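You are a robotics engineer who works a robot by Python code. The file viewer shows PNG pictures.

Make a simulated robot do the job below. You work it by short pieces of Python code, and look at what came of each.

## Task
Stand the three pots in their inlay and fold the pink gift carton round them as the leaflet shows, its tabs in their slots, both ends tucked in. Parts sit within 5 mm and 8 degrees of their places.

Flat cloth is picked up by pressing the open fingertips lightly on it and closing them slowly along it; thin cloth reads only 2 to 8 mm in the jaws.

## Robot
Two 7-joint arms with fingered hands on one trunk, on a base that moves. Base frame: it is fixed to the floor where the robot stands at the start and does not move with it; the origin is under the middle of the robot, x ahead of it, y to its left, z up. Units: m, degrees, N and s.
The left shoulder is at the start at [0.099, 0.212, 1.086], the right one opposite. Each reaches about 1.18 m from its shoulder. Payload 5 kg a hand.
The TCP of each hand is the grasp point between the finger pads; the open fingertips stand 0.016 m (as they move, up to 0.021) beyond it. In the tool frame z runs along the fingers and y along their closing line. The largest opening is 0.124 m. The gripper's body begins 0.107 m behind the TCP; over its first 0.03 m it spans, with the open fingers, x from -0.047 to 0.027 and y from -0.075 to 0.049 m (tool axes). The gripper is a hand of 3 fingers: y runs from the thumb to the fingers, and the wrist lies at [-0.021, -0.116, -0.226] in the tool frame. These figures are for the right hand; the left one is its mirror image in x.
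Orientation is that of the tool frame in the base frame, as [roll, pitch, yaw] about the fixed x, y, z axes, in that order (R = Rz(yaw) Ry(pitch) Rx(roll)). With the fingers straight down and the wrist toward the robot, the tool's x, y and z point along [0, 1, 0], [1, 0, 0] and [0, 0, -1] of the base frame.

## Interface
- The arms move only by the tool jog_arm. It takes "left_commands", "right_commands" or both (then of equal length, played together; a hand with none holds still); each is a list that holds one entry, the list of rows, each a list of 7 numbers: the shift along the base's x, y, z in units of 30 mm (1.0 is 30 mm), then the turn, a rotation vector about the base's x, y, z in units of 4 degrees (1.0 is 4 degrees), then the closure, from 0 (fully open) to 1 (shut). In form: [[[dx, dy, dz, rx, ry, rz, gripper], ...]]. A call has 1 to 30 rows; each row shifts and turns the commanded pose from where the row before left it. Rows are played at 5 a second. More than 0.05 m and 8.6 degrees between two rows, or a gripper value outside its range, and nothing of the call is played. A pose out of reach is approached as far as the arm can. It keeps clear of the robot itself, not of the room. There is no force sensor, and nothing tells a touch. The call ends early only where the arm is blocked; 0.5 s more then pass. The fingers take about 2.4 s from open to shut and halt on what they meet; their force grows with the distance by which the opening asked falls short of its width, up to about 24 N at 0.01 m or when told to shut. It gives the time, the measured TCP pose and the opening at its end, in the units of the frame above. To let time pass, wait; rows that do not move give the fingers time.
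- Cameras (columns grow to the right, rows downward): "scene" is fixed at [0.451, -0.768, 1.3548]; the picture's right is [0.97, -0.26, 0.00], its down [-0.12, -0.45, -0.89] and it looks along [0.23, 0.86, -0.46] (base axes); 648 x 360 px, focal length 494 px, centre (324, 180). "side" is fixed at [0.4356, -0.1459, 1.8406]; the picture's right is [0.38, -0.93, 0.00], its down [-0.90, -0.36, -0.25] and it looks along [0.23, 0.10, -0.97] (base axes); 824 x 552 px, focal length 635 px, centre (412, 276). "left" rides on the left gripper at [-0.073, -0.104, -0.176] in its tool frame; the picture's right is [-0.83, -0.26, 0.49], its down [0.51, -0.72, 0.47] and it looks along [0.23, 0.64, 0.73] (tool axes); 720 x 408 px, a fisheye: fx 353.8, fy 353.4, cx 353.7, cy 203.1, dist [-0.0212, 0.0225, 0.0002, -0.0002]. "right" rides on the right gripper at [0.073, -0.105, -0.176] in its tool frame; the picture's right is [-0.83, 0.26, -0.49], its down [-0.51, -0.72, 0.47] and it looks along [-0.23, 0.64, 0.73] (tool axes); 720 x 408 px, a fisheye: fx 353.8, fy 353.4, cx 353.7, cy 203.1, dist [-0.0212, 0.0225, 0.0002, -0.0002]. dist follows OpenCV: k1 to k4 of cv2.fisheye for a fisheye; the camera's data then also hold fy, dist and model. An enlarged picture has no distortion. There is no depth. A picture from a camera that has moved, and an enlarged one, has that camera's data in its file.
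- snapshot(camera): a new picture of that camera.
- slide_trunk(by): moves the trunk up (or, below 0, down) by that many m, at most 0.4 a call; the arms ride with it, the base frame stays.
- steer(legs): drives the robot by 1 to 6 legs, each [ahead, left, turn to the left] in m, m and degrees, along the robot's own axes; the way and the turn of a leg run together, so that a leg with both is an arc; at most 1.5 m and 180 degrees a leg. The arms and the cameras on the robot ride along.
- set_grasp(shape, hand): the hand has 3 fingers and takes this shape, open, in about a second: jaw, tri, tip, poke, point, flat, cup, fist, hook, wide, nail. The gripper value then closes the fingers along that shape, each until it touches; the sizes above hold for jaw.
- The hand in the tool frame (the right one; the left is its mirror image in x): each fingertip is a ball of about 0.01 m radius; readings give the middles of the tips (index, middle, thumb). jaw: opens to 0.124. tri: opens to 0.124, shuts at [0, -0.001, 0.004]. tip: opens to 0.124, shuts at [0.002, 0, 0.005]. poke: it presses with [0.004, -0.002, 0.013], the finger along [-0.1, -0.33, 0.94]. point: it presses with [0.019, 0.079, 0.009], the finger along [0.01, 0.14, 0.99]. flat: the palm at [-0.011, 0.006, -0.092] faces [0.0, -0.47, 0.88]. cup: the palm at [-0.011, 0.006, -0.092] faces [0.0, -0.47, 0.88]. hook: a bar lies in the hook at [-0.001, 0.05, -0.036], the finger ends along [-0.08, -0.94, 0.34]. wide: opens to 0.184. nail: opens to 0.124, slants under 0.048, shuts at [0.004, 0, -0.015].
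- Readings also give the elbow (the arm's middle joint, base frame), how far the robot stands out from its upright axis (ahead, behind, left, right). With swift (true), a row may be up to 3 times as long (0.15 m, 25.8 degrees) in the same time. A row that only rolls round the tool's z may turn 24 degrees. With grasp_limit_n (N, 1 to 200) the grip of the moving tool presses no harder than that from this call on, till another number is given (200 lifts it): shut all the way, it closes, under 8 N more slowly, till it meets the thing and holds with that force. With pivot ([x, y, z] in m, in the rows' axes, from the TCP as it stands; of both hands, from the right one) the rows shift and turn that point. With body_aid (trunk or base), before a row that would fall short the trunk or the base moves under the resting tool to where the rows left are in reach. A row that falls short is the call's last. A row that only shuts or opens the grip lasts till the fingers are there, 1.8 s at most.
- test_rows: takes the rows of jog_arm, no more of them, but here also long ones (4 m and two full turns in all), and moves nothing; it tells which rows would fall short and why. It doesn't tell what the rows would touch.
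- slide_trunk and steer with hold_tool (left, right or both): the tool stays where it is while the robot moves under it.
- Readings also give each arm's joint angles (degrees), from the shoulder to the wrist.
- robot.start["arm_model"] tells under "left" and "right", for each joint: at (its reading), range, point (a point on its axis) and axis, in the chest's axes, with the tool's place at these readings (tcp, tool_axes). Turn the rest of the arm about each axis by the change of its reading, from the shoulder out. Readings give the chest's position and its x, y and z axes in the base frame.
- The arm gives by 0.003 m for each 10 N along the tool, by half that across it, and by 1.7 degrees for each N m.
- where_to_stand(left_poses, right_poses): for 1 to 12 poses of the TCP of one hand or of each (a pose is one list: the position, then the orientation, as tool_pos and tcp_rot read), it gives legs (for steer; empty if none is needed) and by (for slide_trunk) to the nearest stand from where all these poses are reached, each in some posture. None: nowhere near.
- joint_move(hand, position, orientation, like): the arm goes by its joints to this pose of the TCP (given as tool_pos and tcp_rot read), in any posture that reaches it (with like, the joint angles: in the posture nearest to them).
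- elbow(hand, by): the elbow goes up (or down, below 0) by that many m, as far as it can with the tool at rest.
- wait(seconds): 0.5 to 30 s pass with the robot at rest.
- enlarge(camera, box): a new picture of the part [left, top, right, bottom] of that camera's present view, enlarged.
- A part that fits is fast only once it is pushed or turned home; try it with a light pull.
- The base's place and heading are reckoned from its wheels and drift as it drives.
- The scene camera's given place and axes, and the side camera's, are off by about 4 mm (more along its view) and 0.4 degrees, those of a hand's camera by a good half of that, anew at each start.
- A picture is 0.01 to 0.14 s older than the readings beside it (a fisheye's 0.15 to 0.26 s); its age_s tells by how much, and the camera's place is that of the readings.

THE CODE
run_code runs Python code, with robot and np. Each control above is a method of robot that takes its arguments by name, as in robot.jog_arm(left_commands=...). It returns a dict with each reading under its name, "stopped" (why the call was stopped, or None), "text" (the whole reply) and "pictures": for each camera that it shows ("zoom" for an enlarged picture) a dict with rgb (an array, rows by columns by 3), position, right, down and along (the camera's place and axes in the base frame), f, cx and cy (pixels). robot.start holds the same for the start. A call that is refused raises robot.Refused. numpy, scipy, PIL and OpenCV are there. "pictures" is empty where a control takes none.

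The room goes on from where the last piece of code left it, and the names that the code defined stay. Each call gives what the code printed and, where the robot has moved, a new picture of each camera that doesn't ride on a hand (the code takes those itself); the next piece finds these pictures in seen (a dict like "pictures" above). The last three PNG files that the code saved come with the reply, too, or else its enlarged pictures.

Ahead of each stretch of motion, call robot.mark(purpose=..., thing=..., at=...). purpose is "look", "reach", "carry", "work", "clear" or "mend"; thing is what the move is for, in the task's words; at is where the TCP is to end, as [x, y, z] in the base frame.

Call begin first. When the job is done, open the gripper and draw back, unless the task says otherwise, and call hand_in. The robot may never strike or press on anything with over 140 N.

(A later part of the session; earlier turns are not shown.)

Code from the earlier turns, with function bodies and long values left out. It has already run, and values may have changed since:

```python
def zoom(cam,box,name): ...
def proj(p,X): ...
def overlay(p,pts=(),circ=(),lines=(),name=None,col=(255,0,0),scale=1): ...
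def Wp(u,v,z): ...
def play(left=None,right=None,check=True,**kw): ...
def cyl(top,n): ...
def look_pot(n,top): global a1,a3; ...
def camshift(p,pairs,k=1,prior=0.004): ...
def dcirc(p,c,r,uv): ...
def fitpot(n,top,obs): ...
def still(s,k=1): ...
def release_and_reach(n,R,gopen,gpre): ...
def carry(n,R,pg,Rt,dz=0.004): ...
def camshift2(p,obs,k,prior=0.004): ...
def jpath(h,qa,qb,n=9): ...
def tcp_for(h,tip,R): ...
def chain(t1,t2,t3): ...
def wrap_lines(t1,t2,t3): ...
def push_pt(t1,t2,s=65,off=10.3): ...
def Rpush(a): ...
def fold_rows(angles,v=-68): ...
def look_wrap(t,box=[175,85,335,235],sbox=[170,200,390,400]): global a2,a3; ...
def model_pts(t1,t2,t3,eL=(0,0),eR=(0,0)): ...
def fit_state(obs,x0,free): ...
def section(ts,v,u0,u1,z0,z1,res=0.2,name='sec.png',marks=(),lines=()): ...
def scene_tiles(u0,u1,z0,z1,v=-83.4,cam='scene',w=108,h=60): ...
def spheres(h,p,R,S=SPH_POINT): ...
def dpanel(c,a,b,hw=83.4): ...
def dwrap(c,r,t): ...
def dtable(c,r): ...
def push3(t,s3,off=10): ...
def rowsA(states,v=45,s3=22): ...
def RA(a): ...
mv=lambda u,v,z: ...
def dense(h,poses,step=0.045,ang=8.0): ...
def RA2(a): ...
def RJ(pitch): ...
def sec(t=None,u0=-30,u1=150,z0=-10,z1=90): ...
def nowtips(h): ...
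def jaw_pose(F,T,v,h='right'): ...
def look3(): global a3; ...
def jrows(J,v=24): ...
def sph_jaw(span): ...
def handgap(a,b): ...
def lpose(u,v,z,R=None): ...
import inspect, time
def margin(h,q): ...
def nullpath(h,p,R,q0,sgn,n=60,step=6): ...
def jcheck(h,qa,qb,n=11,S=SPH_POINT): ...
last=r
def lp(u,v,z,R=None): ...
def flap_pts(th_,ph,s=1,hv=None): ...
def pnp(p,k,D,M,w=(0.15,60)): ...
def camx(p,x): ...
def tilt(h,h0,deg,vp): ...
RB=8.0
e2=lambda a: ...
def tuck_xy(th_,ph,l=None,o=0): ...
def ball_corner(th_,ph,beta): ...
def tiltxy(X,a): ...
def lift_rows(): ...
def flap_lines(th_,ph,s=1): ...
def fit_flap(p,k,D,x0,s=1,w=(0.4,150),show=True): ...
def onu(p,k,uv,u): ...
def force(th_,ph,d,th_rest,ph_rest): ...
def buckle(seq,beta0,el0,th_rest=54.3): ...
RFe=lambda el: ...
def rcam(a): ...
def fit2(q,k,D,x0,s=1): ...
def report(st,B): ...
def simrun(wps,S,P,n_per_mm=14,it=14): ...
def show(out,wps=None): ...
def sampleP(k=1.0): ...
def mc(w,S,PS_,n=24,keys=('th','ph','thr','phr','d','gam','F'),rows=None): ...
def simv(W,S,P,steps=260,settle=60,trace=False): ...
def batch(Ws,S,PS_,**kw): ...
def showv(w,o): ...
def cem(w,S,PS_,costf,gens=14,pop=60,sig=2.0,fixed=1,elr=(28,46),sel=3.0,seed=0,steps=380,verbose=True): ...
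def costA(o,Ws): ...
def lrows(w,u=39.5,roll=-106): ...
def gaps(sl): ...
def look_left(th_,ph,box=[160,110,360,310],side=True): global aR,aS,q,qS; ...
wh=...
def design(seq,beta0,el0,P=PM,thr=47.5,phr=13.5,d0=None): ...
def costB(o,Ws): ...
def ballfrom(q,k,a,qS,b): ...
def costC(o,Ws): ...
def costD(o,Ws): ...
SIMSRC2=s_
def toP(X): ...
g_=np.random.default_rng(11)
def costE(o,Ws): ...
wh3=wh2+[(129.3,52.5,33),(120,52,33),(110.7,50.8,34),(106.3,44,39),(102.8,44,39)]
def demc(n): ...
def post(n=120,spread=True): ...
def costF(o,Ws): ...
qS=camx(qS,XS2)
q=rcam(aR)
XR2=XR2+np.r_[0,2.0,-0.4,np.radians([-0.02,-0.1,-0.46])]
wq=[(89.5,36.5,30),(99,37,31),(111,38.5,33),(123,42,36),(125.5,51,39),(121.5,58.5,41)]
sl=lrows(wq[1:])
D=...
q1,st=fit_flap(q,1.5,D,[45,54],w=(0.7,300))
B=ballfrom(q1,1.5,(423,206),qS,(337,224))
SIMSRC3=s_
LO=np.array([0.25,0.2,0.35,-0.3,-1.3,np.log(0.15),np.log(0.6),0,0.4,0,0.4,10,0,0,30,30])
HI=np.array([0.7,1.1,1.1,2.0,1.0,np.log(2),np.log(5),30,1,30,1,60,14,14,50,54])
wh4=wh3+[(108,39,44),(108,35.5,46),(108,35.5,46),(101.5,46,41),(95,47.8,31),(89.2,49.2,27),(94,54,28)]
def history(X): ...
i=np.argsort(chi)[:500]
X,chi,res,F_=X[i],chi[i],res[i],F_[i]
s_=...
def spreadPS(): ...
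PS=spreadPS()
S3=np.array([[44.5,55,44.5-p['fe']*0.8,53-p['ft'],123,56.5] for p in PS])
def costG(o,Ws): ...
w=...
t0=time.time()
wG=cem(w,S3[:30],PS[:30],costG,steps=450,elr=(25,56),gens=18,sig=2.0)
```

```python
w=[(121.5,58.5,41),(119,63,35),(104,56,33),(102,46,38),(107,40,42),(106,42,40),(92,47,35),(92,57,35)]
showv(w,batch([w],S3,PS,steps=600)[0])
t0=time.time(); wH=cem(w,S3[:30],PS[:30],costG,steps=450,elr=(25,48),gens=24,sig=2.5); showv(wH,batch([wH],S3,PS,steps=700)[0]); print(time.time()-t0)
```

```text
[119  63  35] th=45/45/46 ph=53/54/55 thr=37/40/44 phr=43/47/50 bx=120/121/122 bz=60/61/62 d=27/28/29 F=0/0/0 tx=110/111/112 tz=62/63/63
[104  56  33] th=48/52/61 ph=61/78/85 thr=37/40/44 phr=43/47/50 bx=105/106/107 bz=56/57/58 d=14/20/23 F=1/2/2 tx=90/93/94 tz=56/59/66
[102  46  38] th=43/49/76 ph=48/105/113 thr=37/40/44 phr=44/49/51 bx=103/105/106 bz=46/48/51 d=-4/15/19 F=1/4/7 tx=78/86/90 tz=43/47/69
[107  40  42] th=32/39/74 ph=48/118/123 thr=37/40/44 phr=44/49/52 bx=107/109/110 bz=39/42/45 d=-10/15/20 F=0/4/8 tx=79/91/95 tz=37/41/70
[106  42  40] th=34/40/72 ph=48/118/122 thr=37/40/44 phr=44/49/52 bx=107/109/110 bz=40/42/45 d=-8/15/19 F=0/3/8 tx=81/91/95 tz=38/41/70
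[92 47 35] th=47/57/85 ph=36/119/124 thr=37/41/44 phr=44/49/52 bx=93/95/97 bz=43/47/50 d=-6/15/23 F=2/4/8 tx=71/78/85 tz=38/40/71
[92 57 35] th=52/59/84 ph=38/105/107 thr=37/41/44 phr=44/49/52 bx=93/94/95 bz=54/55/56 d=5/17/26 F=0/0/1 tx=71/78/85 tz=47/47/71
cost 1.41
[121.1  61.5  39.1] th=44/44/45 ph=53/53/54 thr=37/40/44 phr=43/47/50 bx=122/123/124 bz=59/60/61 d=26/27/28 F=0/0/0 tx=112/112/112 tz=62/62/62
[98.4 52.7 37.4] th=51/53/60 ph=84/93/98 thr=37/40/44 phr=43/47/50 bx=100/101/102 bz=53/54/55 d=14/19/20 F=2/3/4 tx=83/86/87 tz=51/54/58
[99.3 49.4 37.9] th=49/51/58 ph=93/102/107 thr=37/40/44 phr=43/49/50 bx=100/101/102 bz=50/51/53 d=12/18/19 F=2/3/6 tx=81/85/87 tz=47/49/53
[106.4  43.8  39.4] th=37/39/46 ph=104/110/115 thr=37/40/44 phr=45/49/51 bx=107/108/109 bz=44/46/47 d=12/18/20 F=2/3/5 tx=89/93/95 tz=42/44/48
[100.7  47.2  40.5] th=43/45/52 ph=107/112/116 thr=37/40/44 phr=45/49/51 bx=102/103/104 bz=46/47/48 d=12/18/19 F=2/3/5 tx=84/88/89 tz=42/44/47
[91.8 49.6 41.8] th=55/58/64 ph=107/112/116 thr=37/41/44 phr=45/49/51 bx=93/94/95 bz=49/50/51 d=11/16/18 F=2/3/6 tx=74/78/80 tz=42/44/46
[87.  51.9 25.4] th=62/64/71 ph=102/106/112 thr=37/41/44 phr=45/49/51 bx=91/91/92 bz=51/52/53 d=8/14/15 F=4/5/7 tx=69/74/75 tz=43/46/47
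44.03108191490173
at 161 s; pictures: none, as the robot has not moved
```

```python
wq=[(121.5,58.5,41),(121,61.7,39),(98.8,52.7,38),(102.5,47,40),(101.5,46.3,42),(91.8,49.4,42),(87,51.5,25),(87.5,59,25)]
showv(wq,batch([wq],S3,PS,steps=600)[0])
wq=[(121,61.7,39),(114,59,39),(106,55.7,38),(99,52.8,38)]
sl=lrows(wq); print(gaps(sl))
robot.mark(purpose='work',thing="tuck in the yellow end of the gift carton",at=[float(x) for x in sl[-1][0]])
play(left=still(sl,2))
XR2=XR2+np.r_[-0.4,-0.1,-0.7,np.radians([-0.04,-0.02,0.62])]
OFF=np.array([-2,-1]); look_left(53,93,box=[160,130,340,310])
```

```text
[121.   61.7  39. ] th=44/44/45 ph=53/53/54 thr=37/40/44 phr=43/47/50 bx=122/123/124 bz=59/60/61 d=26/27/28 F=0/0/0 tx=112/112/112 tz=62/62/62
[98.8 52.7 38. ] th=50/52/57 ph=86/93/98 thr=37/40/44 phr=43/47/50 bx=100/101/102 bz=53/54/55 d=16/19/20 F=2/3/4 tx=84/87/88 tz=51/53/56
[102.5  47.   40. ] th=43/45/51 ph=99/107/111 thr=37/40/44 phr=45/49/51 bx=103/104/105 bz=47/49/50 d=14/18/20 F=2/3/5 tx=85/89/91 tz=44/47/50
[101.5  46.3  42. ] th=42/44/51 ph=102/109/113 thr=37/40/44 phr=45/49/51 bx=103/104/105 bz=47/48/49 d=14/19/20 F=2/3/5 tx=85/89/91 tz=43/46/49
[91.8 49.4 42. ] th=55/57/62 ph=108/113/117 thr=37/40/44 phr=45/49/51 bx=93/94/95 bz=49/50/51 d=12/17/18 F=2/3/6 tx=75/79/80 tz=41/44/46
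[87.  51.5 25. ] th=61/64/69 ph=103/108/114 thr=37/40/44 phr=45/49/51 bx=91/91/92 bz=50/52/53 d=10/14/16 F=4/5/7 tx=70/74/76 tz=42/45/47
[87.5 59.  25. ] th=62/64/69 ph=103/105/105 thr=37/40/44 phr=45/49/51 bx=88/89/90 bz=56/57/58 d=13/17/20 F=0/0/1 tx=70/74/76 tz=47/47/47
[(64.0, (17, 18)), (57.1, (17, 18)), (51.7, (17, 18)), (45.0, (17, 18))]
left [0.512, 0.2277, 0.9168] [-161.1, 49.3, 125.5] gap 0.0002 err mm [-1.   0.8 -0.1] deg [ 0.2 -0.3 -0.1] q [56.6, 46.2, -64.9, 136.2, 16.4, -61.8, 119.6]
right [0.6077, 0.1717, 0.9044] [176.3, 0.0, 101.0] gap 0.0746 err mm [0.5 0.7 1.6] deg [ 0.  -0.1  0. ] q [58.8, 44.4, -51.7, 129.4, 23.0, -87.0, 58.1]
t 161.9 stopped None
ball cmd [39.5 99.  52.8] read [36.9 96.5 52.7]
at 162 s; pictures: scene, side, zr.png, z2.png
```

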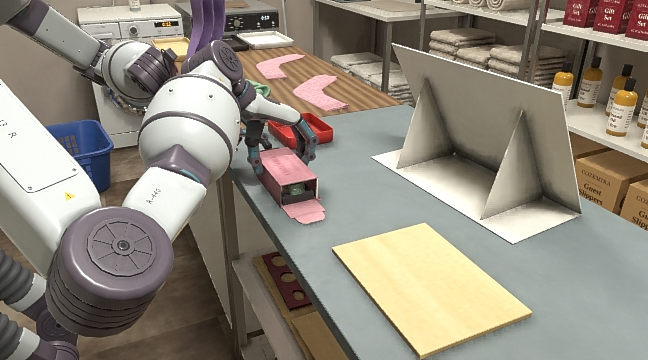

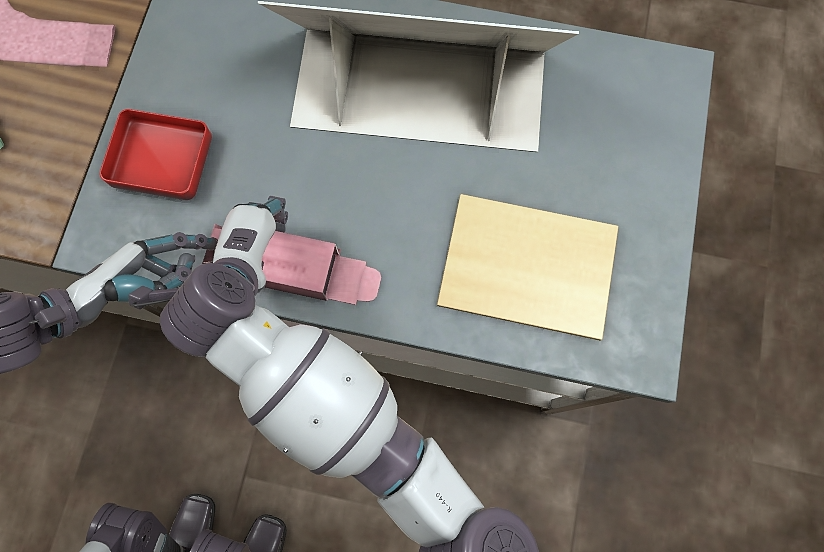

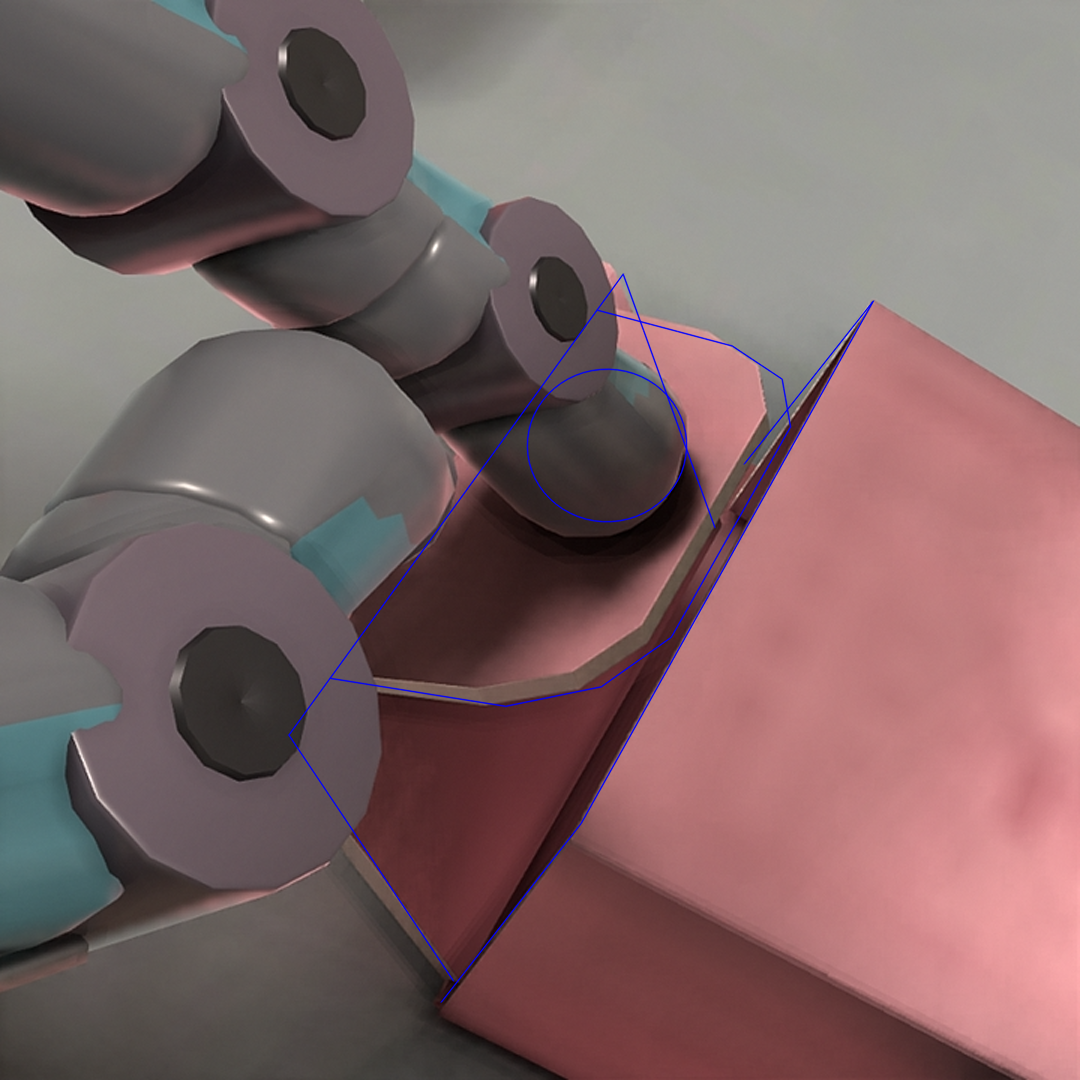

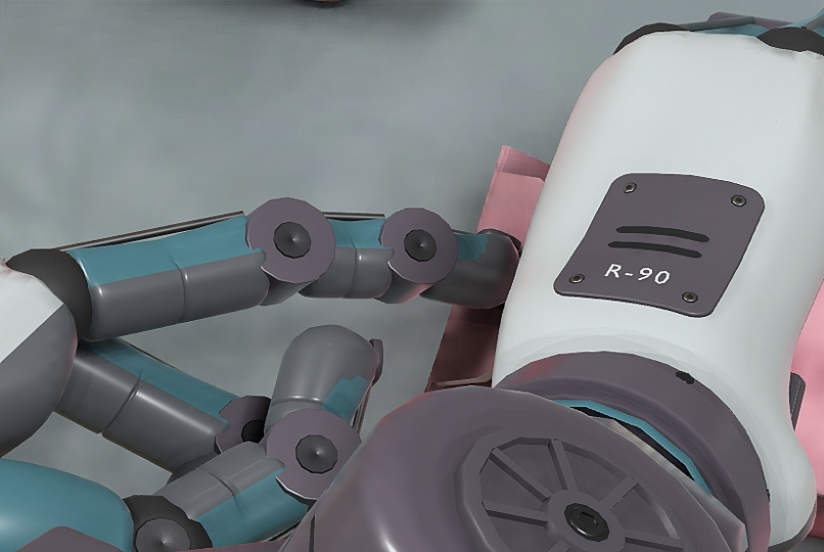

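```python
D=dict(C3=(873,300),c1=(441,1004),t1o=(704,329),t2o=(758,363),t3o=(765,411),t4o=(641,627),t4=(650,641),t5o=(574,672),t5=(581,688),t6o=(477,689),t6=(482,704))
q1,st=fit_flap(q,1.5,D,[50,95],w=(0.7,300)); print(proj(qS,Wp(*flap_pts(*st)['ff'])))
B=ballfrom(q1,1.5,(559,298),qS,(419,245)); report(st,B)
PSb=[spreadPS() for i in range(8)]; PSb=sum(PSb,[]); S3b=np.array([[44.5,55,44.5-p['fe']*0.8,53-p['ft'],123,56.5] for p in PSb])
w0_=[(121.5,58.5,41),(121,61.7,39),(99,52.8,38)]
o=batch([w0_],S3b,PSb,steps=600)[0][:,-1]; e=((o[:,0]-st[0])/1.2)**2+((o[:,1]-st[1])/2)**2; i=np.argsort(e)[:90]; print(e[i[[0,-1]]])
PS=[PSb[j] for j in i]; S4=o[i,:6].astype(float); print({k:np.percentile([p[k] for p in PS],[10,50,90]).round(2).tolist() for k in('mu','ox','oz','ke','kt','bl')})
def costH(o,Ws):
    f=o[:,:,-1]; m=o[:,:,1]
    e=1.0*np.maximum(f[...,8]-73,0)+3*np.maximum(f[...,9]-47.5,0)+0.5*np.maximum(o[...,7].max(2)-7,0)+0.9*np.maximum(np.abs(m[...,9]-43)-1.5,0)+0.4*np.maximum(np.abs(m[...,8]-88)-2,0)
    return np.sqrt((e**2).mean(1))+0.02*np.linalg.norm(np.diff(Ws[:,:,:2],axis=1),axis=2).sum(1)+0.01*np.abs(np.diff(Ws[:,:,2],axis=1)).sum(1)
w=[(99,52.8,38),(102.5,47,38),(101.5,45.3,38),(91.8,48.4,35),(88,50.5,22),(88,58,22)]
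wH=cem(w,S4[:30],PS[:30],costH,steps=450,elr=(20,46),gens=22,sig=1.5); showv(wH,batch([wH],S4,PS,steps=700)[0])
```

```text
cam [ 0.3  0.5 -0.7] [-0.03 -0.05 -0.2 ] theta,phi [49.6 97.8] tip [87.8 51.1] crease [113.5  34.6] res {'C3': 0.5, 'c1': 0.4, 't1o': 2.5, 't2o': 0.6, 't3o': 1.0, 't4o': 3.5, 't4': 1.8, 't5o': 0.7, 't5': 1.5, 't6o': 1.2, 't6': 1.4}
[[503.5064 151.53  ]]
dip [ 36.3 111.9  73.3] [0.3, 0.3] ball [ 37.1 102.   52.8] true-cmd [-2.4  3.   0. ]
ball [ 37.1 102.   52.8] d 19.5 off 7.9
fulcrum d 33.3 off 1.4
[0.0082 2.8443]
{'mu': [0.33, 0.43, 0.47], 'ox': [0.55, 1.35, 2.05], 'oz': [-1.69, -0.91, -0.34], 'ke': [0.25, 0.41, 0.59], 'kt': [0.61, 0.71, 0.86], 'bl': [0.33, 0.51, 0.79]}
cost 0.95
[104.6  49.8  39.3] th=42/44/48 ph=96/100/102 thr=38/40/44 phr=46/49/50 bx=105/106/107 bz=50/51/51 d=16/20/21 F=2/2/3 tx=90/92/93 tz=48/50/52
[100.9  45.5  39.8] th=42/44/48 ph=111/114/117 thr=38/40/44 phr=46/49/51 bx=102/103/104 bz=46/47/48 d=15/18/19 F=2/3/4 tx=86/88/90 tz=42/43/45
[94.4 50.5 39.1] th=53/54/58 ph=107/110/113 thr=38/40/44 phr=47/49/51 bx=96/97/97 bz=49/50/51 d=14/17/19 F=2/2/3 tx=78/81/82 tz=44/45/47
[90.7 50.4 20.6] th=61/62/66 ph=106/110/113 thr=38/40/44 phr=47/49/51 bx=92/93/94 bz=50/51/52 d=10/14/15 F=3/3/4 tx=72/75/76 tz=43/45/46
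[85.5 53.5 20.1] th=64/65/70 ph=103/105/106 thr=38/40/44 phr=47/49/51 bx=90/91/91 bz=52/53/54 d=10/14/16 F=5/6/8 tx=70/73/74 tz=46/47/47
at 162 s; pictures: none, as the robot has not moved
```

```python
wq=[(99,52.8,38),(101.5,48.8,39),(100.5,45.6,40),(95,48,36),(91.5,49.5,29),(89.5,50.2,22),(88,50.8,20)]
showv(wq,batch([wq],S4,PS,steps=600)[0])
sl=lrows(wq[1:]); print(gaps(sl))
robot.mark(purpose='work',thing="tuck in the yellow end of the gift carton",at=[float(x) for x in sl[-1][0]])
play(left=still(dense('left',sl),1))
OFF=np.array([-3.5,0]); look_left(63,108,box=[160,130,340,310])
aL=zoom('left',[300,130,420,250],'zl.png')
```

```text
[101.5  48.8  39. ] th=45/46/47 ph=104/106/108 thr=38/40/44 phr=46/49/51 bx=102/103/104 bz=49/50/50 d=18/19/21 F=2/2/3 tx=88/89/90 tz=46/47/48
[100.5  45.6  40. ] th=43/44/45 ph=113/114/117 thr=38/40/44 phr=46/49/51 bx=102/103/104 bz=46/47/47 d=18/19/20 F=2/3/3 tx=87/88/90 tz=42/43/44
[95 48 36] th=51/52/53 ph=114/116/119 thr=38/40/44 phr=47/49/52 bx=96/97/98 bz=47/48/49 d=16/17/18 F=2/3/3 tx=81/82/83 tz=41/42/43
[91.5 49.5 29. ] th=57/59/60 ph=111/114/118 thr=38/40/44 phr=47/49/52 bx=93/94/95 bz=49/50/50 d=14/15/17 F=2/3/4 tx=76/78/79 tz=41/43/44
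[89.5 50.2 22. ] th=61/62/63 ph=109/113/117 thr=38/40/44 phr=47/49/52 bx=92/92/93 bz=49/50/51 d=13/14/16 F=2/3/4 tx=74/75/76 tz=41/43/45
[88.  50.8 20. ] th=62/63/64 ph=108/112/116 thr=38/40/44 phr=47/49/52 bx=92/92/92 bz=50/51/52 d=13/14/15 F=3/4/5 tx=74/74/75 tz=41/43/45
[(43.5, (17, 18)), (39.4, (17, 18)), (45.0, (17, 18)), (58.7, (6, 12)), (59.9, (0, 0)), (58.9, (0, 0))]
left [0.5146, 0.2183, 0.914] [-143.0, 64.8, 141.2] gap 0.1191 err mm [-0.3  1.3 -1.4] deg [-0.1 -0.2  0.4] q [45.6, 47.6, -59.4, 131.8, 9.1, -39.5, 128.0]
right [0.6077, 0.1717, 0.9044] [176.3, 0.0, 100.9] gap 0.074 err mm [0.5 0.7 1.6] deg [ 0.  -0.1 -0.1] q [58.7, 44.4, -51.6, 129.5, 22.9, -87.1, 58.2]
t 164.5 stopped None
ball cmd [39.5 88.  50.8] read [35.4 86.8 49.8]
at 165 s; pictures: scene, side, zr.png, z2.png, zl.png
```

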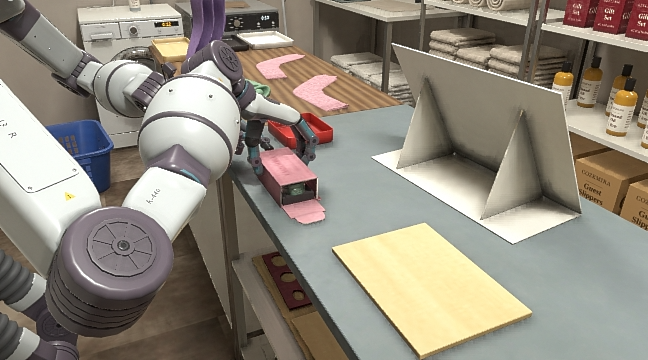

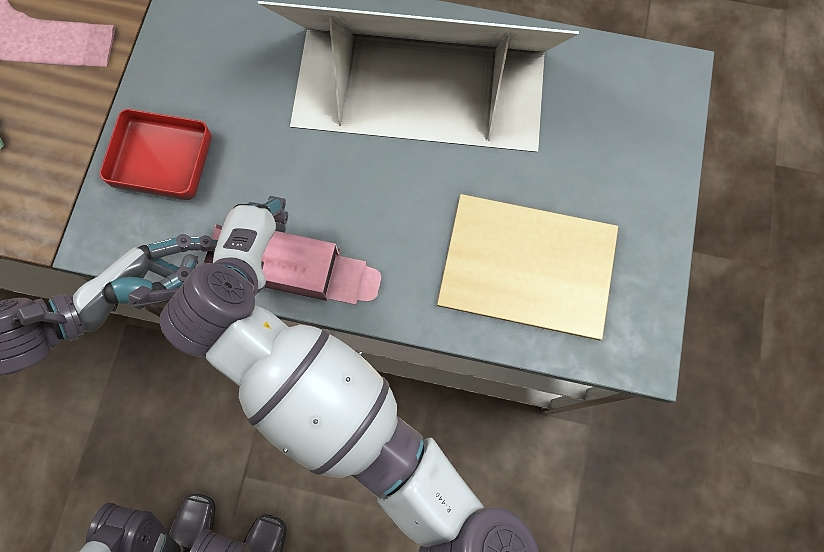

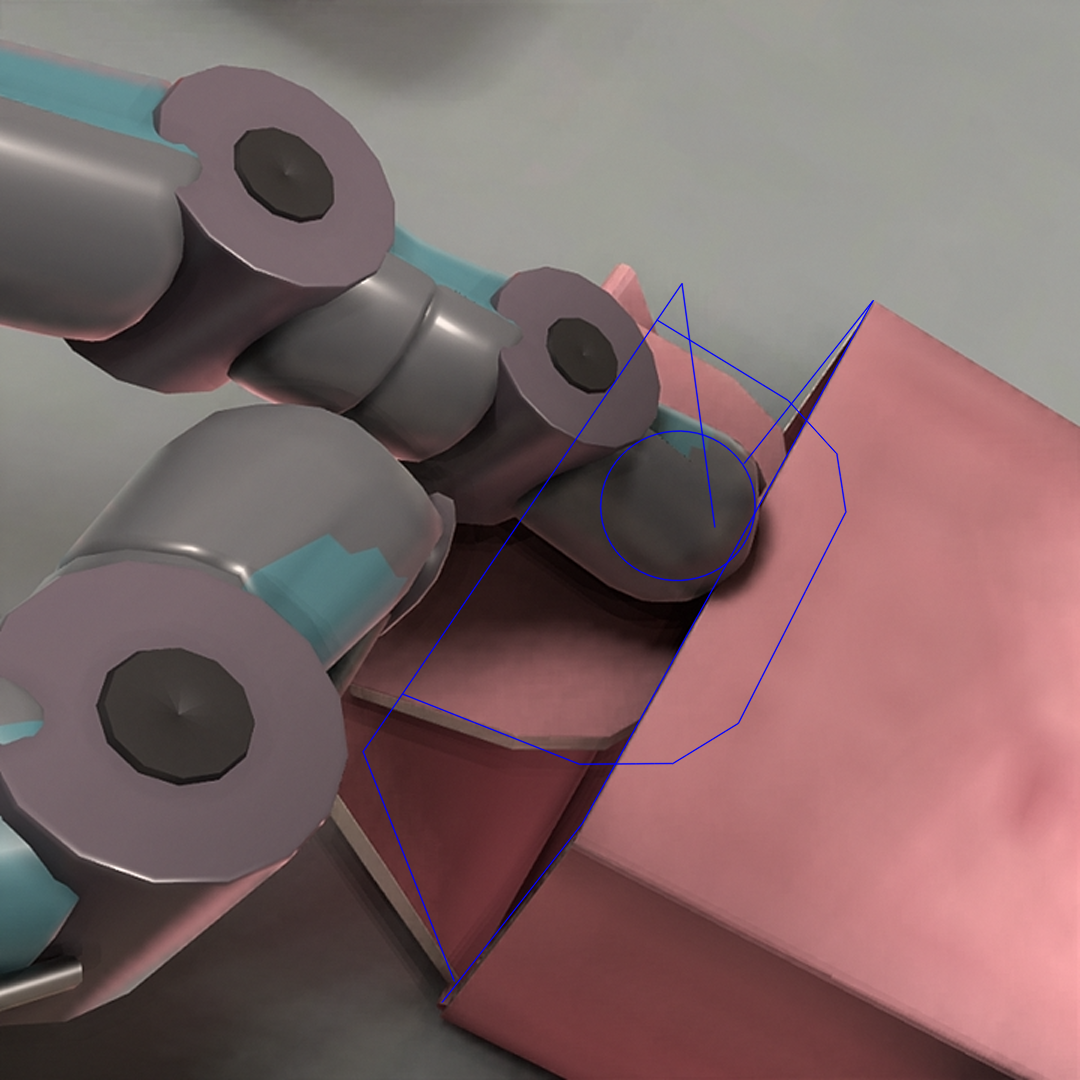

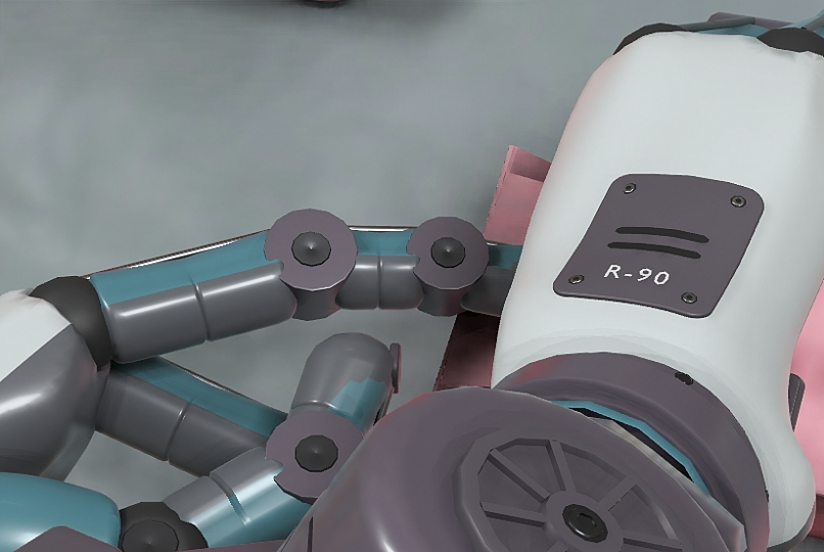

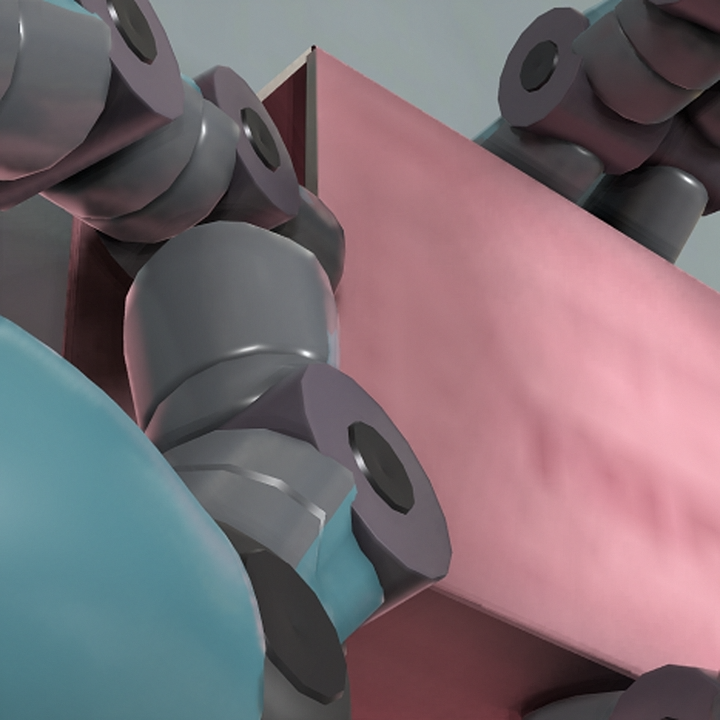

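```python
D=dict(C3=(873,300),c1=(444,1005),ff=(625,268),t1o=(735,377),t5o=(606,736),t5=(610,749),t6o=(510,734),t6=(515,749))
q1,st=fit_flap(q,1.5,D,[55,112],w=(0.7,300)); print(proj(qS,Wp(*flap_pts(*st)['ff'])))
B=ballfrom(q1,1.5,(584,354),qS,(447,252)); report(st,B); print(last['left_fingertips'][0])
overlay(q1,lines=flap_lines(*st),circ=[(Wp(*B),RB/1000)],name='zr.png',scale=1.5,col=(0,0,255))
a=zoom('right',[225,190,305,270],'z3.png')
im=sec(u0=-30,u1=130)
```

```text
cam [ 0.2  0.1 -0.5] [ 0.08 -0.01 -0.08] theta,phi [ 53.3 116.9] tip [81.1 41.7] crease [111.2  36.5] res {'C3': 0.7, 'c1': 0.7, 'ff': 3.7, 't1o': 0.8, 't5o': 2.6, 't5': 2.6, 't6o': 3.5, 't6': 2.3}
[[510.0488 150.8012]]
dip [ 37.8 107.7  66. ] [0.2, 0.2] ball [38.6 91.9 49.5] true-cmd [-0.9  3.9 -1.3]
ball [38.6 91.9 49.5] d 21.2 off 8.3
fulcrum d 29.1 off -10.4
[-0.0189, 0.0757, -0.0001]
at 165 s; pictures: zr.png, z3.png, sec.png
```

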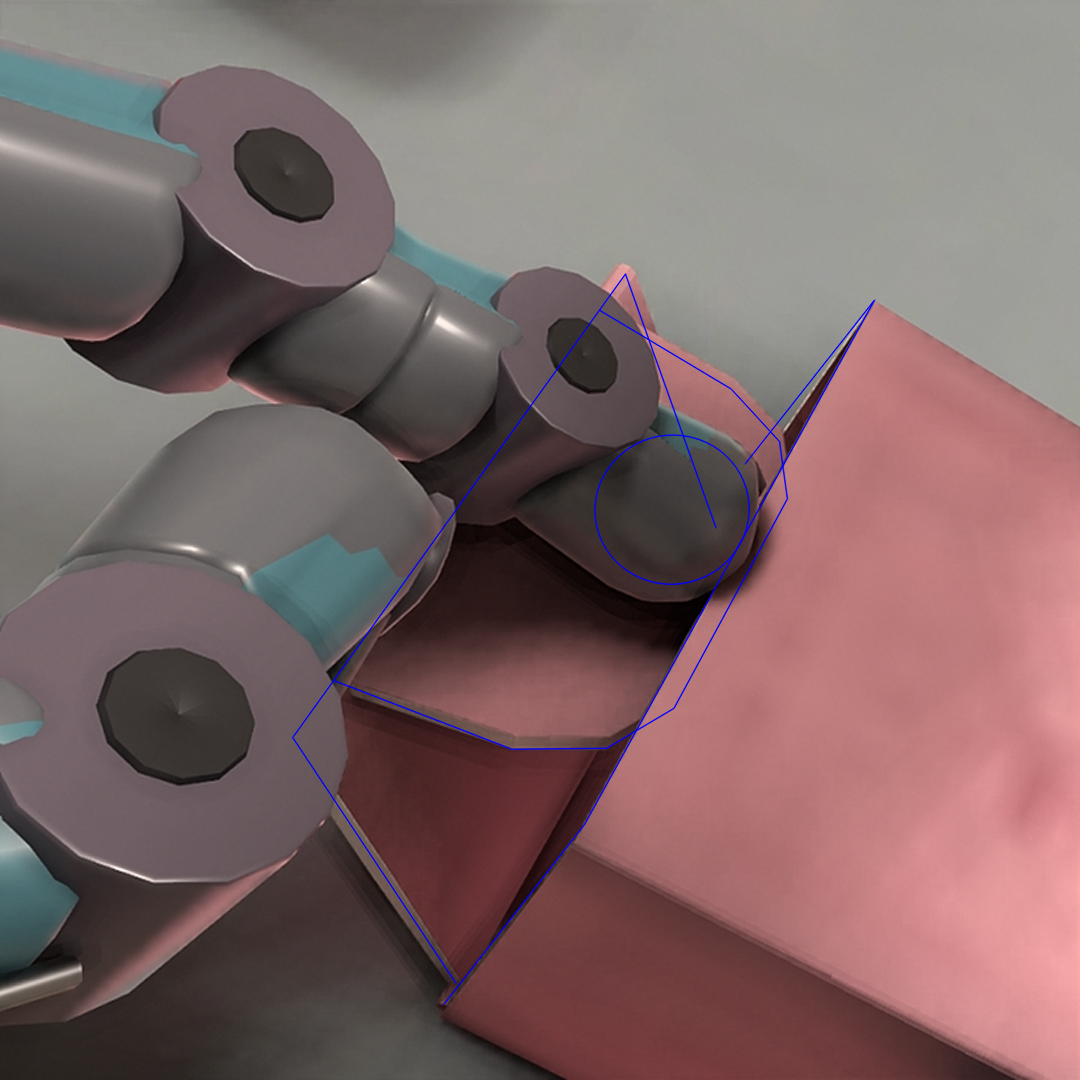

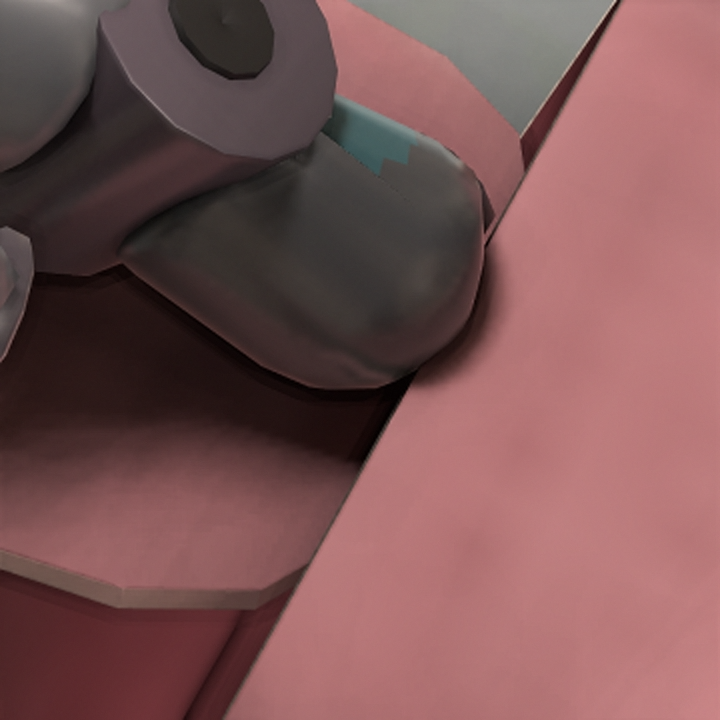

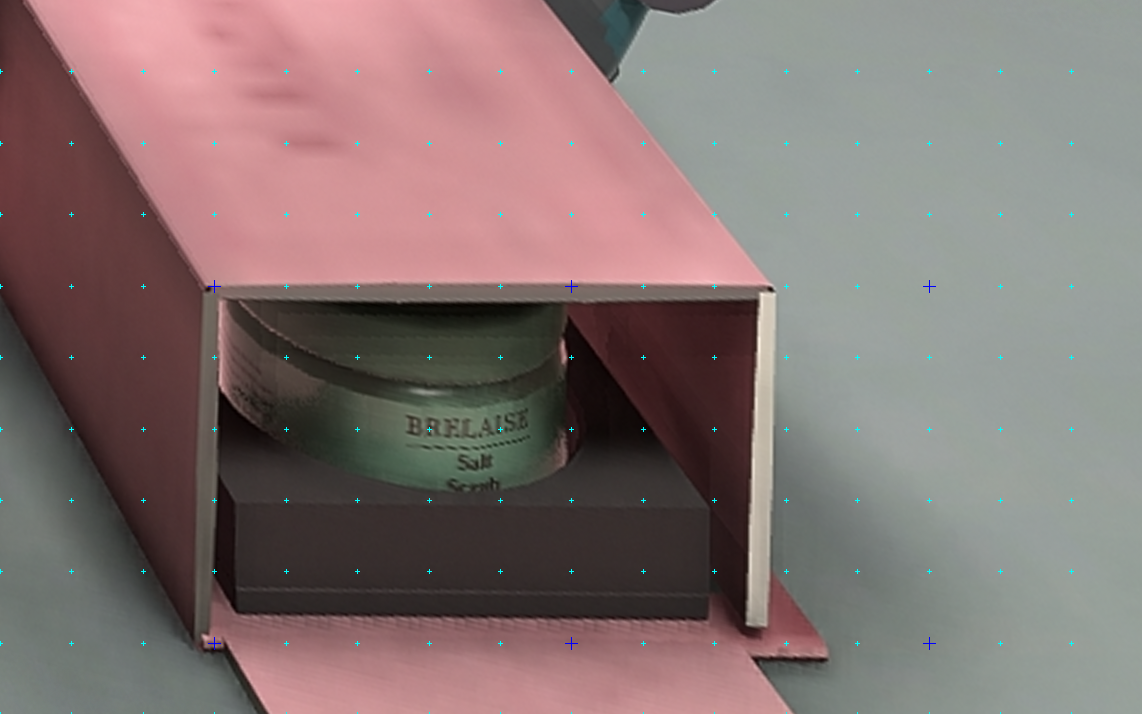

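```python
NAMES=['mu','muc','c','ox','oz','lke','lr','Ee','ae','Et','at','Er','fe','ft','cape','capt','bl','ox2']
LO=np.array([0.08,0.2,0.3,-0.3,-2.0,np.log(0.1),np.log(0.4),0,0.4,0,0.4,10,0,0,15,25,0,1.0]); HI=np.array([0.6,1.1,1.1,2.0,0.5,np.log(2.5),np.log(6),30,1,35,1,60,30,25,50,54,1.3,2.8])
wh5=[(121.5,58.5,41),(121,61.7,39),(110,57.3,38.5),(99,52.8,38),(101.5,48.8,39),(100.5,45.6,40),(95,48,36),(89.5,50.2,22),(88,50.8,20)]
def history(X):
    P=toP(X); N=len(X); P['ae']=np.ones(N); P['Ee']=np.zeros(N)+20
    cap=np.clip(45.6-P['fe'],5,50); P['cape']=cap; S=np.c_[np.full(N,45.6),np.full(N,16.9),cap,np.maximum(0,16.9-P['ft']),np.full(N,138.5),np.full(N,69)]
    O2=simv(np.tile(np.array(wh4[:-1],float),(N,1,1)),S,P,steps=330,settle=220); k=len(wh3)-2
    S=np.c_[np.full(N,44.5),np.full(N,55),cap,O2[:,-1,3],np.full(N,123.2),np.full(N,56)]; P2=dict(P,ox=P['ox2'])
    O3=simv(np.tile(np.array(wh5,float),(N,1,1)),S,P2,steps=330,settle=150)
    res=np.stack([(O2[:,1,0]-19.6)/1.5,(O2[:,1,1]-86.5)/2.5,(O2[:,1,7]-1.5)/1.5,(O2[:,5,0]-37.2)/3,(O2[:,5,1]-58.5)/4,
      (O2[:,k,0]-59)/2,(O2[:,k,1]-89.2)/3,(O2[:,k,4]-106.5)/1.2,(O2[:,k,5]-50.2)/1.2,(O2[:,k,7]-10)/3,(O2[:,k+3,0]-29)/2.5,(O2[:,k+3,1]-134)/4,(O2[:,k+4,0]-39.5)/1.2,(O2[:,k+4,1]-118)/2.5,(O2[:,k+6,0]-53.5)/1.2,
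      np.maximum(O2[:,-1,3]+P['ft']-55,0)/1.5,(O3[:,2,0]-49.6)/1.2,(O3[:,2,1]-97.8)/2.5,(O3[:,-1,0]-53.3)/0.8,(O3[:,-1,1]-116.9)/2],1)
    return np.nan_to_num((res**2).sum(1),nan=1e9),res,O3[:,-1]
X=g_.uniform(LO,HI,(7000,len(LO))); X[:,6]=np.log(np.exp(g_.uniform(np.log(0.4),np.log(1.4),len(X)))/np.exp(X[:,5])).clip(LO[6],HI[6])
t0=time.time(); chi,res,F_=history(X); i=np.argsort(chi)[:500]; X,chi,res,F_=X[i],chi[i],res[i],F_[i]; print(chi[[0,50,499]])
demc(14); print(time.time()-t0)
```

```text
[ 81.3075 169.4665 295.5997]
[27.5 33.8 36.1 38.1]
mu [0.32 0.33 0.34 0.36 0.38]
muc [0.31 0.41 0.52 0.81 1.  ]
c [0.47 0.52 0.58 0.64 0.71]
ox [0.49 0.66 1.02 1.29 1.45]
oz [-1.61 -1.24 -1.09 -0.93 -0.53]
Ee [ 0.38  2.56  4.82 10.57 13.04]
ae [0.47 0.55 0.68 0.88 0.98]
Et [20.04 24.13 26.49 28.41 31.35]
at [0.4  0.42 0.43 0.44 0.45]
Er [31.89 33.39 35.15 36.82 39.77]
fe [3.91 5.   5.68 6.31 7.27]
ft [ 7.75  8.64  9.72 11.31 12.51]
cape [33.44 38.77 41.87 44.8  50.  ]
capt [43.63 45.49 47.63 49.85 51.57]
bl [0.76 0.82 0.96 1.12 1.21]
ox2 [1.48 1.71 1.85 1.99 2.14]
ke [1.02 1.13 1.3  1.61 1.8 ]
kt [0.52 0.6  0.68 0.77 0.85]
[ 0.6 -0.2  0.7  1.2 -1.9  0.   0.6  0.4 -1.4 -0.2  2.2 -0.6 -1.8  0.3 -2.8  0.3  1.1 -1.3  0.9 -0.6]
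[[ 53.1 114.3  38.3  42.3  91.9  48.7  19.8   2.7  80.1  41.1]
 [ 54.1 115.4  39.9  44.7  92.   49.6  20.7   3.2  80.7  42.5]
 [ 54.9 117.7  41.7  47.5  92.1  50.   21.7   3.5  81.5  43. ]]
79.91261053085327
at 165 s; pictures: none, as the robot has not moved
```

```python
t0=time.time(); demc(8)
def spread2():
    PS,SS=post()
    for p,s in zip(PS,SS):
        p['ae']=1.0; p['Ee']=20.; p['cape']=45.6-p['fe']; p['ox']=p.pop('ox2')+g_.uniform(-0.7,0.7); p['oz']+=g_.uniform(-0.9,0.9)
        p['mu']*=g_.uniform(0.8,1.25); p['muc']=g_.uniform(0.35,1.1); p['ke']*=g_.uniform(0.7,1.25); p['kt']*=g_.uniform(0.85,1.25); p['bl']=g_.uniform(0.4,1.2)
        s[[0,1,4,5]]=53.3,116.9,91.9,49.5
    return PS,SS
PS,S5=spread2()
def costI(o,Ws):
    f=o[:,:,-1]
    e=1.0*np.maximum(f[...,8]-75,0)+3*np.maximum(f[...,9]-47.5,0)+0.4*np.maximum(o[...,7].max(2)-7,0)
    return np.sqrt((e**2).mean(1))+0.02*np.linalg.norm(np.diff(Ws[:,:,:2],axis=1),axis=2).sum(1)+0.01*np.abs(np.diff(Ws[:,:,2],axis=1)).sum(1)
w=[(88,50.8,20),(98,48,30),(112,41,42),(104,45,44),(95,49.5,42),(91,52.5,36),(87,53.5,22),(87,60,22)]
showv(w,batch([w],S5,PS,steps=600)[0])
wI=cem(w,S5[:32],PS[:32],costI,steps=420,elr=(20,47),gens=22,sig=2.0); showv(wI,batch([wI],S5,PS,steps=700)[0]); print(time.time()-t0)
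```

```text
[24.8 26.9 27.4 28.1]
mu [0.34 0.35 0.36 0.37 0.38]
muc [0.47 0.57 0.63 0.73 0.9 ]
c [0.44 0.51 0.55 0.61 0.67]
ox [0.71 0.8  0.94 1.08 1.27]
oz [-1.49 -1.35 -1.15 -1.01 -0.91]
Ee [ 3.18  5.97  7.34  9.25 11.71]
ae [0.65 0.71 0.77 0.81 0.89]
Et [22.18 24.34 25.89 28.82 30.46]
at [0.41 0.42 0.43 0.44 0.44]
Er [31.19 32.23 33.24 34.3  35.72]
fe [3.58 4.62 5.11 5.52 6.45]
ft [ 8.63  9.49 10.34 11.2  11.89]
cape [29.18 33.49 39.2  42.49 45.55]
capt [45.7  47.1  48.04 49.   50.16]
bl [0.78 0.83 0.89 0.93 1.06]
ox2 [1.45 1.74 1.89 1.95 2.04]
ke [1.19 1.39 1.53 1.64 1.74]
kt [0.56 0.65 0.71 0.75 0.82]
[ 0.6 -0.1  0.8  1.3 -1.9  0.4  0.2  0.3 -1.4  0.   2.2 -0.5 -1.4  0.3 -2.3  0.5  1.  -1.1  1.  -0.5]
[[ 53.7 115.2  39.1  44.3  92.   49.   20.2   3.1  80.3  41.7]
 [ 54.1 115.8  40.5  45.4  92.   49.4  20.6   3.3  80.6  42.2]
 [ 54.5 116.7  42.   46.5  92.   49.6  21.    3.6  80.9  42.5]]
[98 48 30] th=41/44/46 ph=111/113/115 thr=38/40/42 phr=43/45/47 bx=99/100/100 bz=48/49/50 d=21/23/24 F=1/2/3 tx=87/89/91 tz=42/43/45
[112  41  42] th=30/33/36 ph=108/111/114 thr=38/40/42 phr=43/45/47 bx=113/114/115 bz=41/42/43 d=15/17/19 F=2/2/3 tx=96/98/100 tz=41/43/45
[104  45  44] th=39/42/44 ph=110/114/117 thr=38/40/42 phr=43/45/47 bx=106/107/108 bz=44/45/46 d=13/16/18 F=3/4/5 tx=88/90/92 tz=41/43/45
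[95.  49.5 42. ] th=48/53/55 ph=109/113/117 thr=38/40/42 phr=43/45/47 bx=97/98/99 bz=48/49/50 d=14/16/20 F=2/3/4 tx=81/82/85 tz=42/44/46
[91.  52.5 36. ] th=51/58/61 ph=106/107/112 thr=38/40/42 phr=43/45/47 bx=93/94/95 bz=50/52/52 d=14/17/23 F=1/2/3 tx=76/79/84 tz=44/46/47
[87.  53.5 22. ] th=53/59/66 ph=104/106/111 thr=38/40/42 phr=43/45/47 bx=91/91/92 bz=51/53/53 d=13/19/24 F=3/4/5 tx=72/78/82 tz=44/47/47
[87 60 22] th=53/59/66 ph=103/106/107 thr=38/40/42 phr=43/45/47 bx=89/89/90 bz=57/58/59 d=15/22/29 F=0/0/0 tx=72/78/84 tz=47/47/48
cost 2.29
[99.4 47.1 30.2] th=39/41/44 ph=111/114/116 thr=38/40/42 phr=43/45/47 bx=100/101/102 bz=47/48/49 d=21/23/25 F=2/2/3 tx=89/91/92 tz=42/43/44
[109.7  43.9  39.4] th=32/35/38 ph=105/108/111 thr=38/40/42 phr=43/45/47 bx=111/112/112 bz=44/45/46 d=17/19/21 F=2/2/3 tx=95/97/99 tz=42/44/46
[102.3  48.2  42.2] th=40/43/46 ph=106/109/112 thr=38/40/42 phr=43/45/47 bx=104/105/106 bz=46/48/48 d=16/18/21 F=2/3/3 tx=88/90/92 tz=43/45/47
[95.9 50.3 42.1] th=49/52/54 ph=106/109/112 thr=38/40/42 phr=43/45/47 bx=98/99/100 bz=49/50/51 d=15/17/20 F=2/3/4 tx=82/83/85 tz=44/46/47
[91.2 51.4 41. ] th=55/58/60 ph=107/109/113 thr=38/40/42 phr=43/45/47 bx=93/94/95 bz=50/51/52 d=15/16/19 F=2/3/4 tx=77/78/81 tz=44/45/47
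[88.2 50.9 21.3] th=58/63/66 ph=107/109/114 thr=38/40/42 phr=43/45/47 bx=92/92/92 bz=50/51/52 d=12/14/18 F=3/4/5 tx=72/74/78 tz=43/45/46
[89.5 53.9 20.9] th=58/64/66 ph=104/105/108 thr=38/40/42 phr=43/45/47 bx=91/92/92 bz=52/53/53 d=13/15/19 F=0/2/3 tx=72/74/78 tz=46/47/47
79.964590549469
at 165 s; pictures: none, as the robot has not moved
```

```python
wq=[(88,50.8,20),(94,49.3,27),(101,47,34),(108,44.5,40),(113.5,41.8,44),(108,45,45),(102.5,47.6,45)]
showv(wq,batch([wq],S5,PS,steps=600)[0])
sl=lrows(wq[1:]); print(gaps(sl))
robot.mark(purpose='mend',thing="tuck of the yellow end, not deep enough under the top",at=[float(x) for x in sl[-1][0]])
play(left=still(dense('left',sl),2))
OFF=np.array([-2.7,0]); look_left(45,108,box=[160,130,340,310])
```

```text
[94.  49.3 27. ] th=46/47/48 ph=111/113/116 thr=38/40/42 phr=43/45/47 bx=95/96/96 bz=49/50/51 d=23/23/24 F=1/2/2 tx=85/86/87 tz=42/44/45
[101  47  34] th=37/39/42 ph=111/113/115 thr=38/40/42 phr=43/45/47 bx=102/103/103 bz=47/48/49 d=21/23/25 F=2/2/3 tx=90/92/94 tz=42/43/44
[108.   44.5  40. ] th=32/35/38 ph=107/110/112 thr=38/40/42 phr=43/45/47 bx=109/110/111 bz=44/45/46 d=18/20/23 F=2/2/3 tx=94/96/98 tz=42/44/46
[113.5  41.8  44. ] th=29/32/35 ph=103/106/109 thr=38/40/42 phr=43/45/47 bx=115/115/116 bz=42/43/44 d=15/17/20 F=2/2/3 tx=98/100/102 tz=42/44/47
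[108  45  45] th=35/38/41 ph=104/108/111 thr=38/40/42 phr=43/45/47 bx=110/111/112 bz=43/45/46 d=14/17/20 F=3/3/4 tx=93/95/97 tz=43/45/47
[102.5  47.6  45. ] th=42/46/49 ph=104/108/112 thr=38/40/42 phr=43/45/47 bx=105/106/107 bz=46/47/48 d=13/15/19 F=3/4/5 tx=86/88/91 tz=44/46/48
[(62.5, (6, 12)), (55.0, (17, 18)), (45.3, (17, 18)), (39.1, (17, 18)), (33.4, (17, 18)), (30.3, (17, 18))]
left [0.5128, 0.2297, 0.9112] [-165.1, 43.0, 123.1] gap 0.0 err mm [ 0.4 -0.4 -0.3] deg [ 0.1 -0.4  0.4] q [59.9, 44.1, -67.0, 136.5, 17.5, -70.5, 117.3]
right [0.6076, 0.1717, 0.9043] [176.3, 0.0, 100.9] gap 0.074 err mm [0.4 0.7 1.5] deg [ 0.  -0.1 -0.1] q [58.8, 44.4, -51.6, 129.5, 22.9, -87.1, 58.2]
t 166.3 stopped None
ball cmd [ 39.5 102.5  47.6] read [36.7 99.  48.1]
at 166 s; pictures: scene, side, zr.png, z2.png
```

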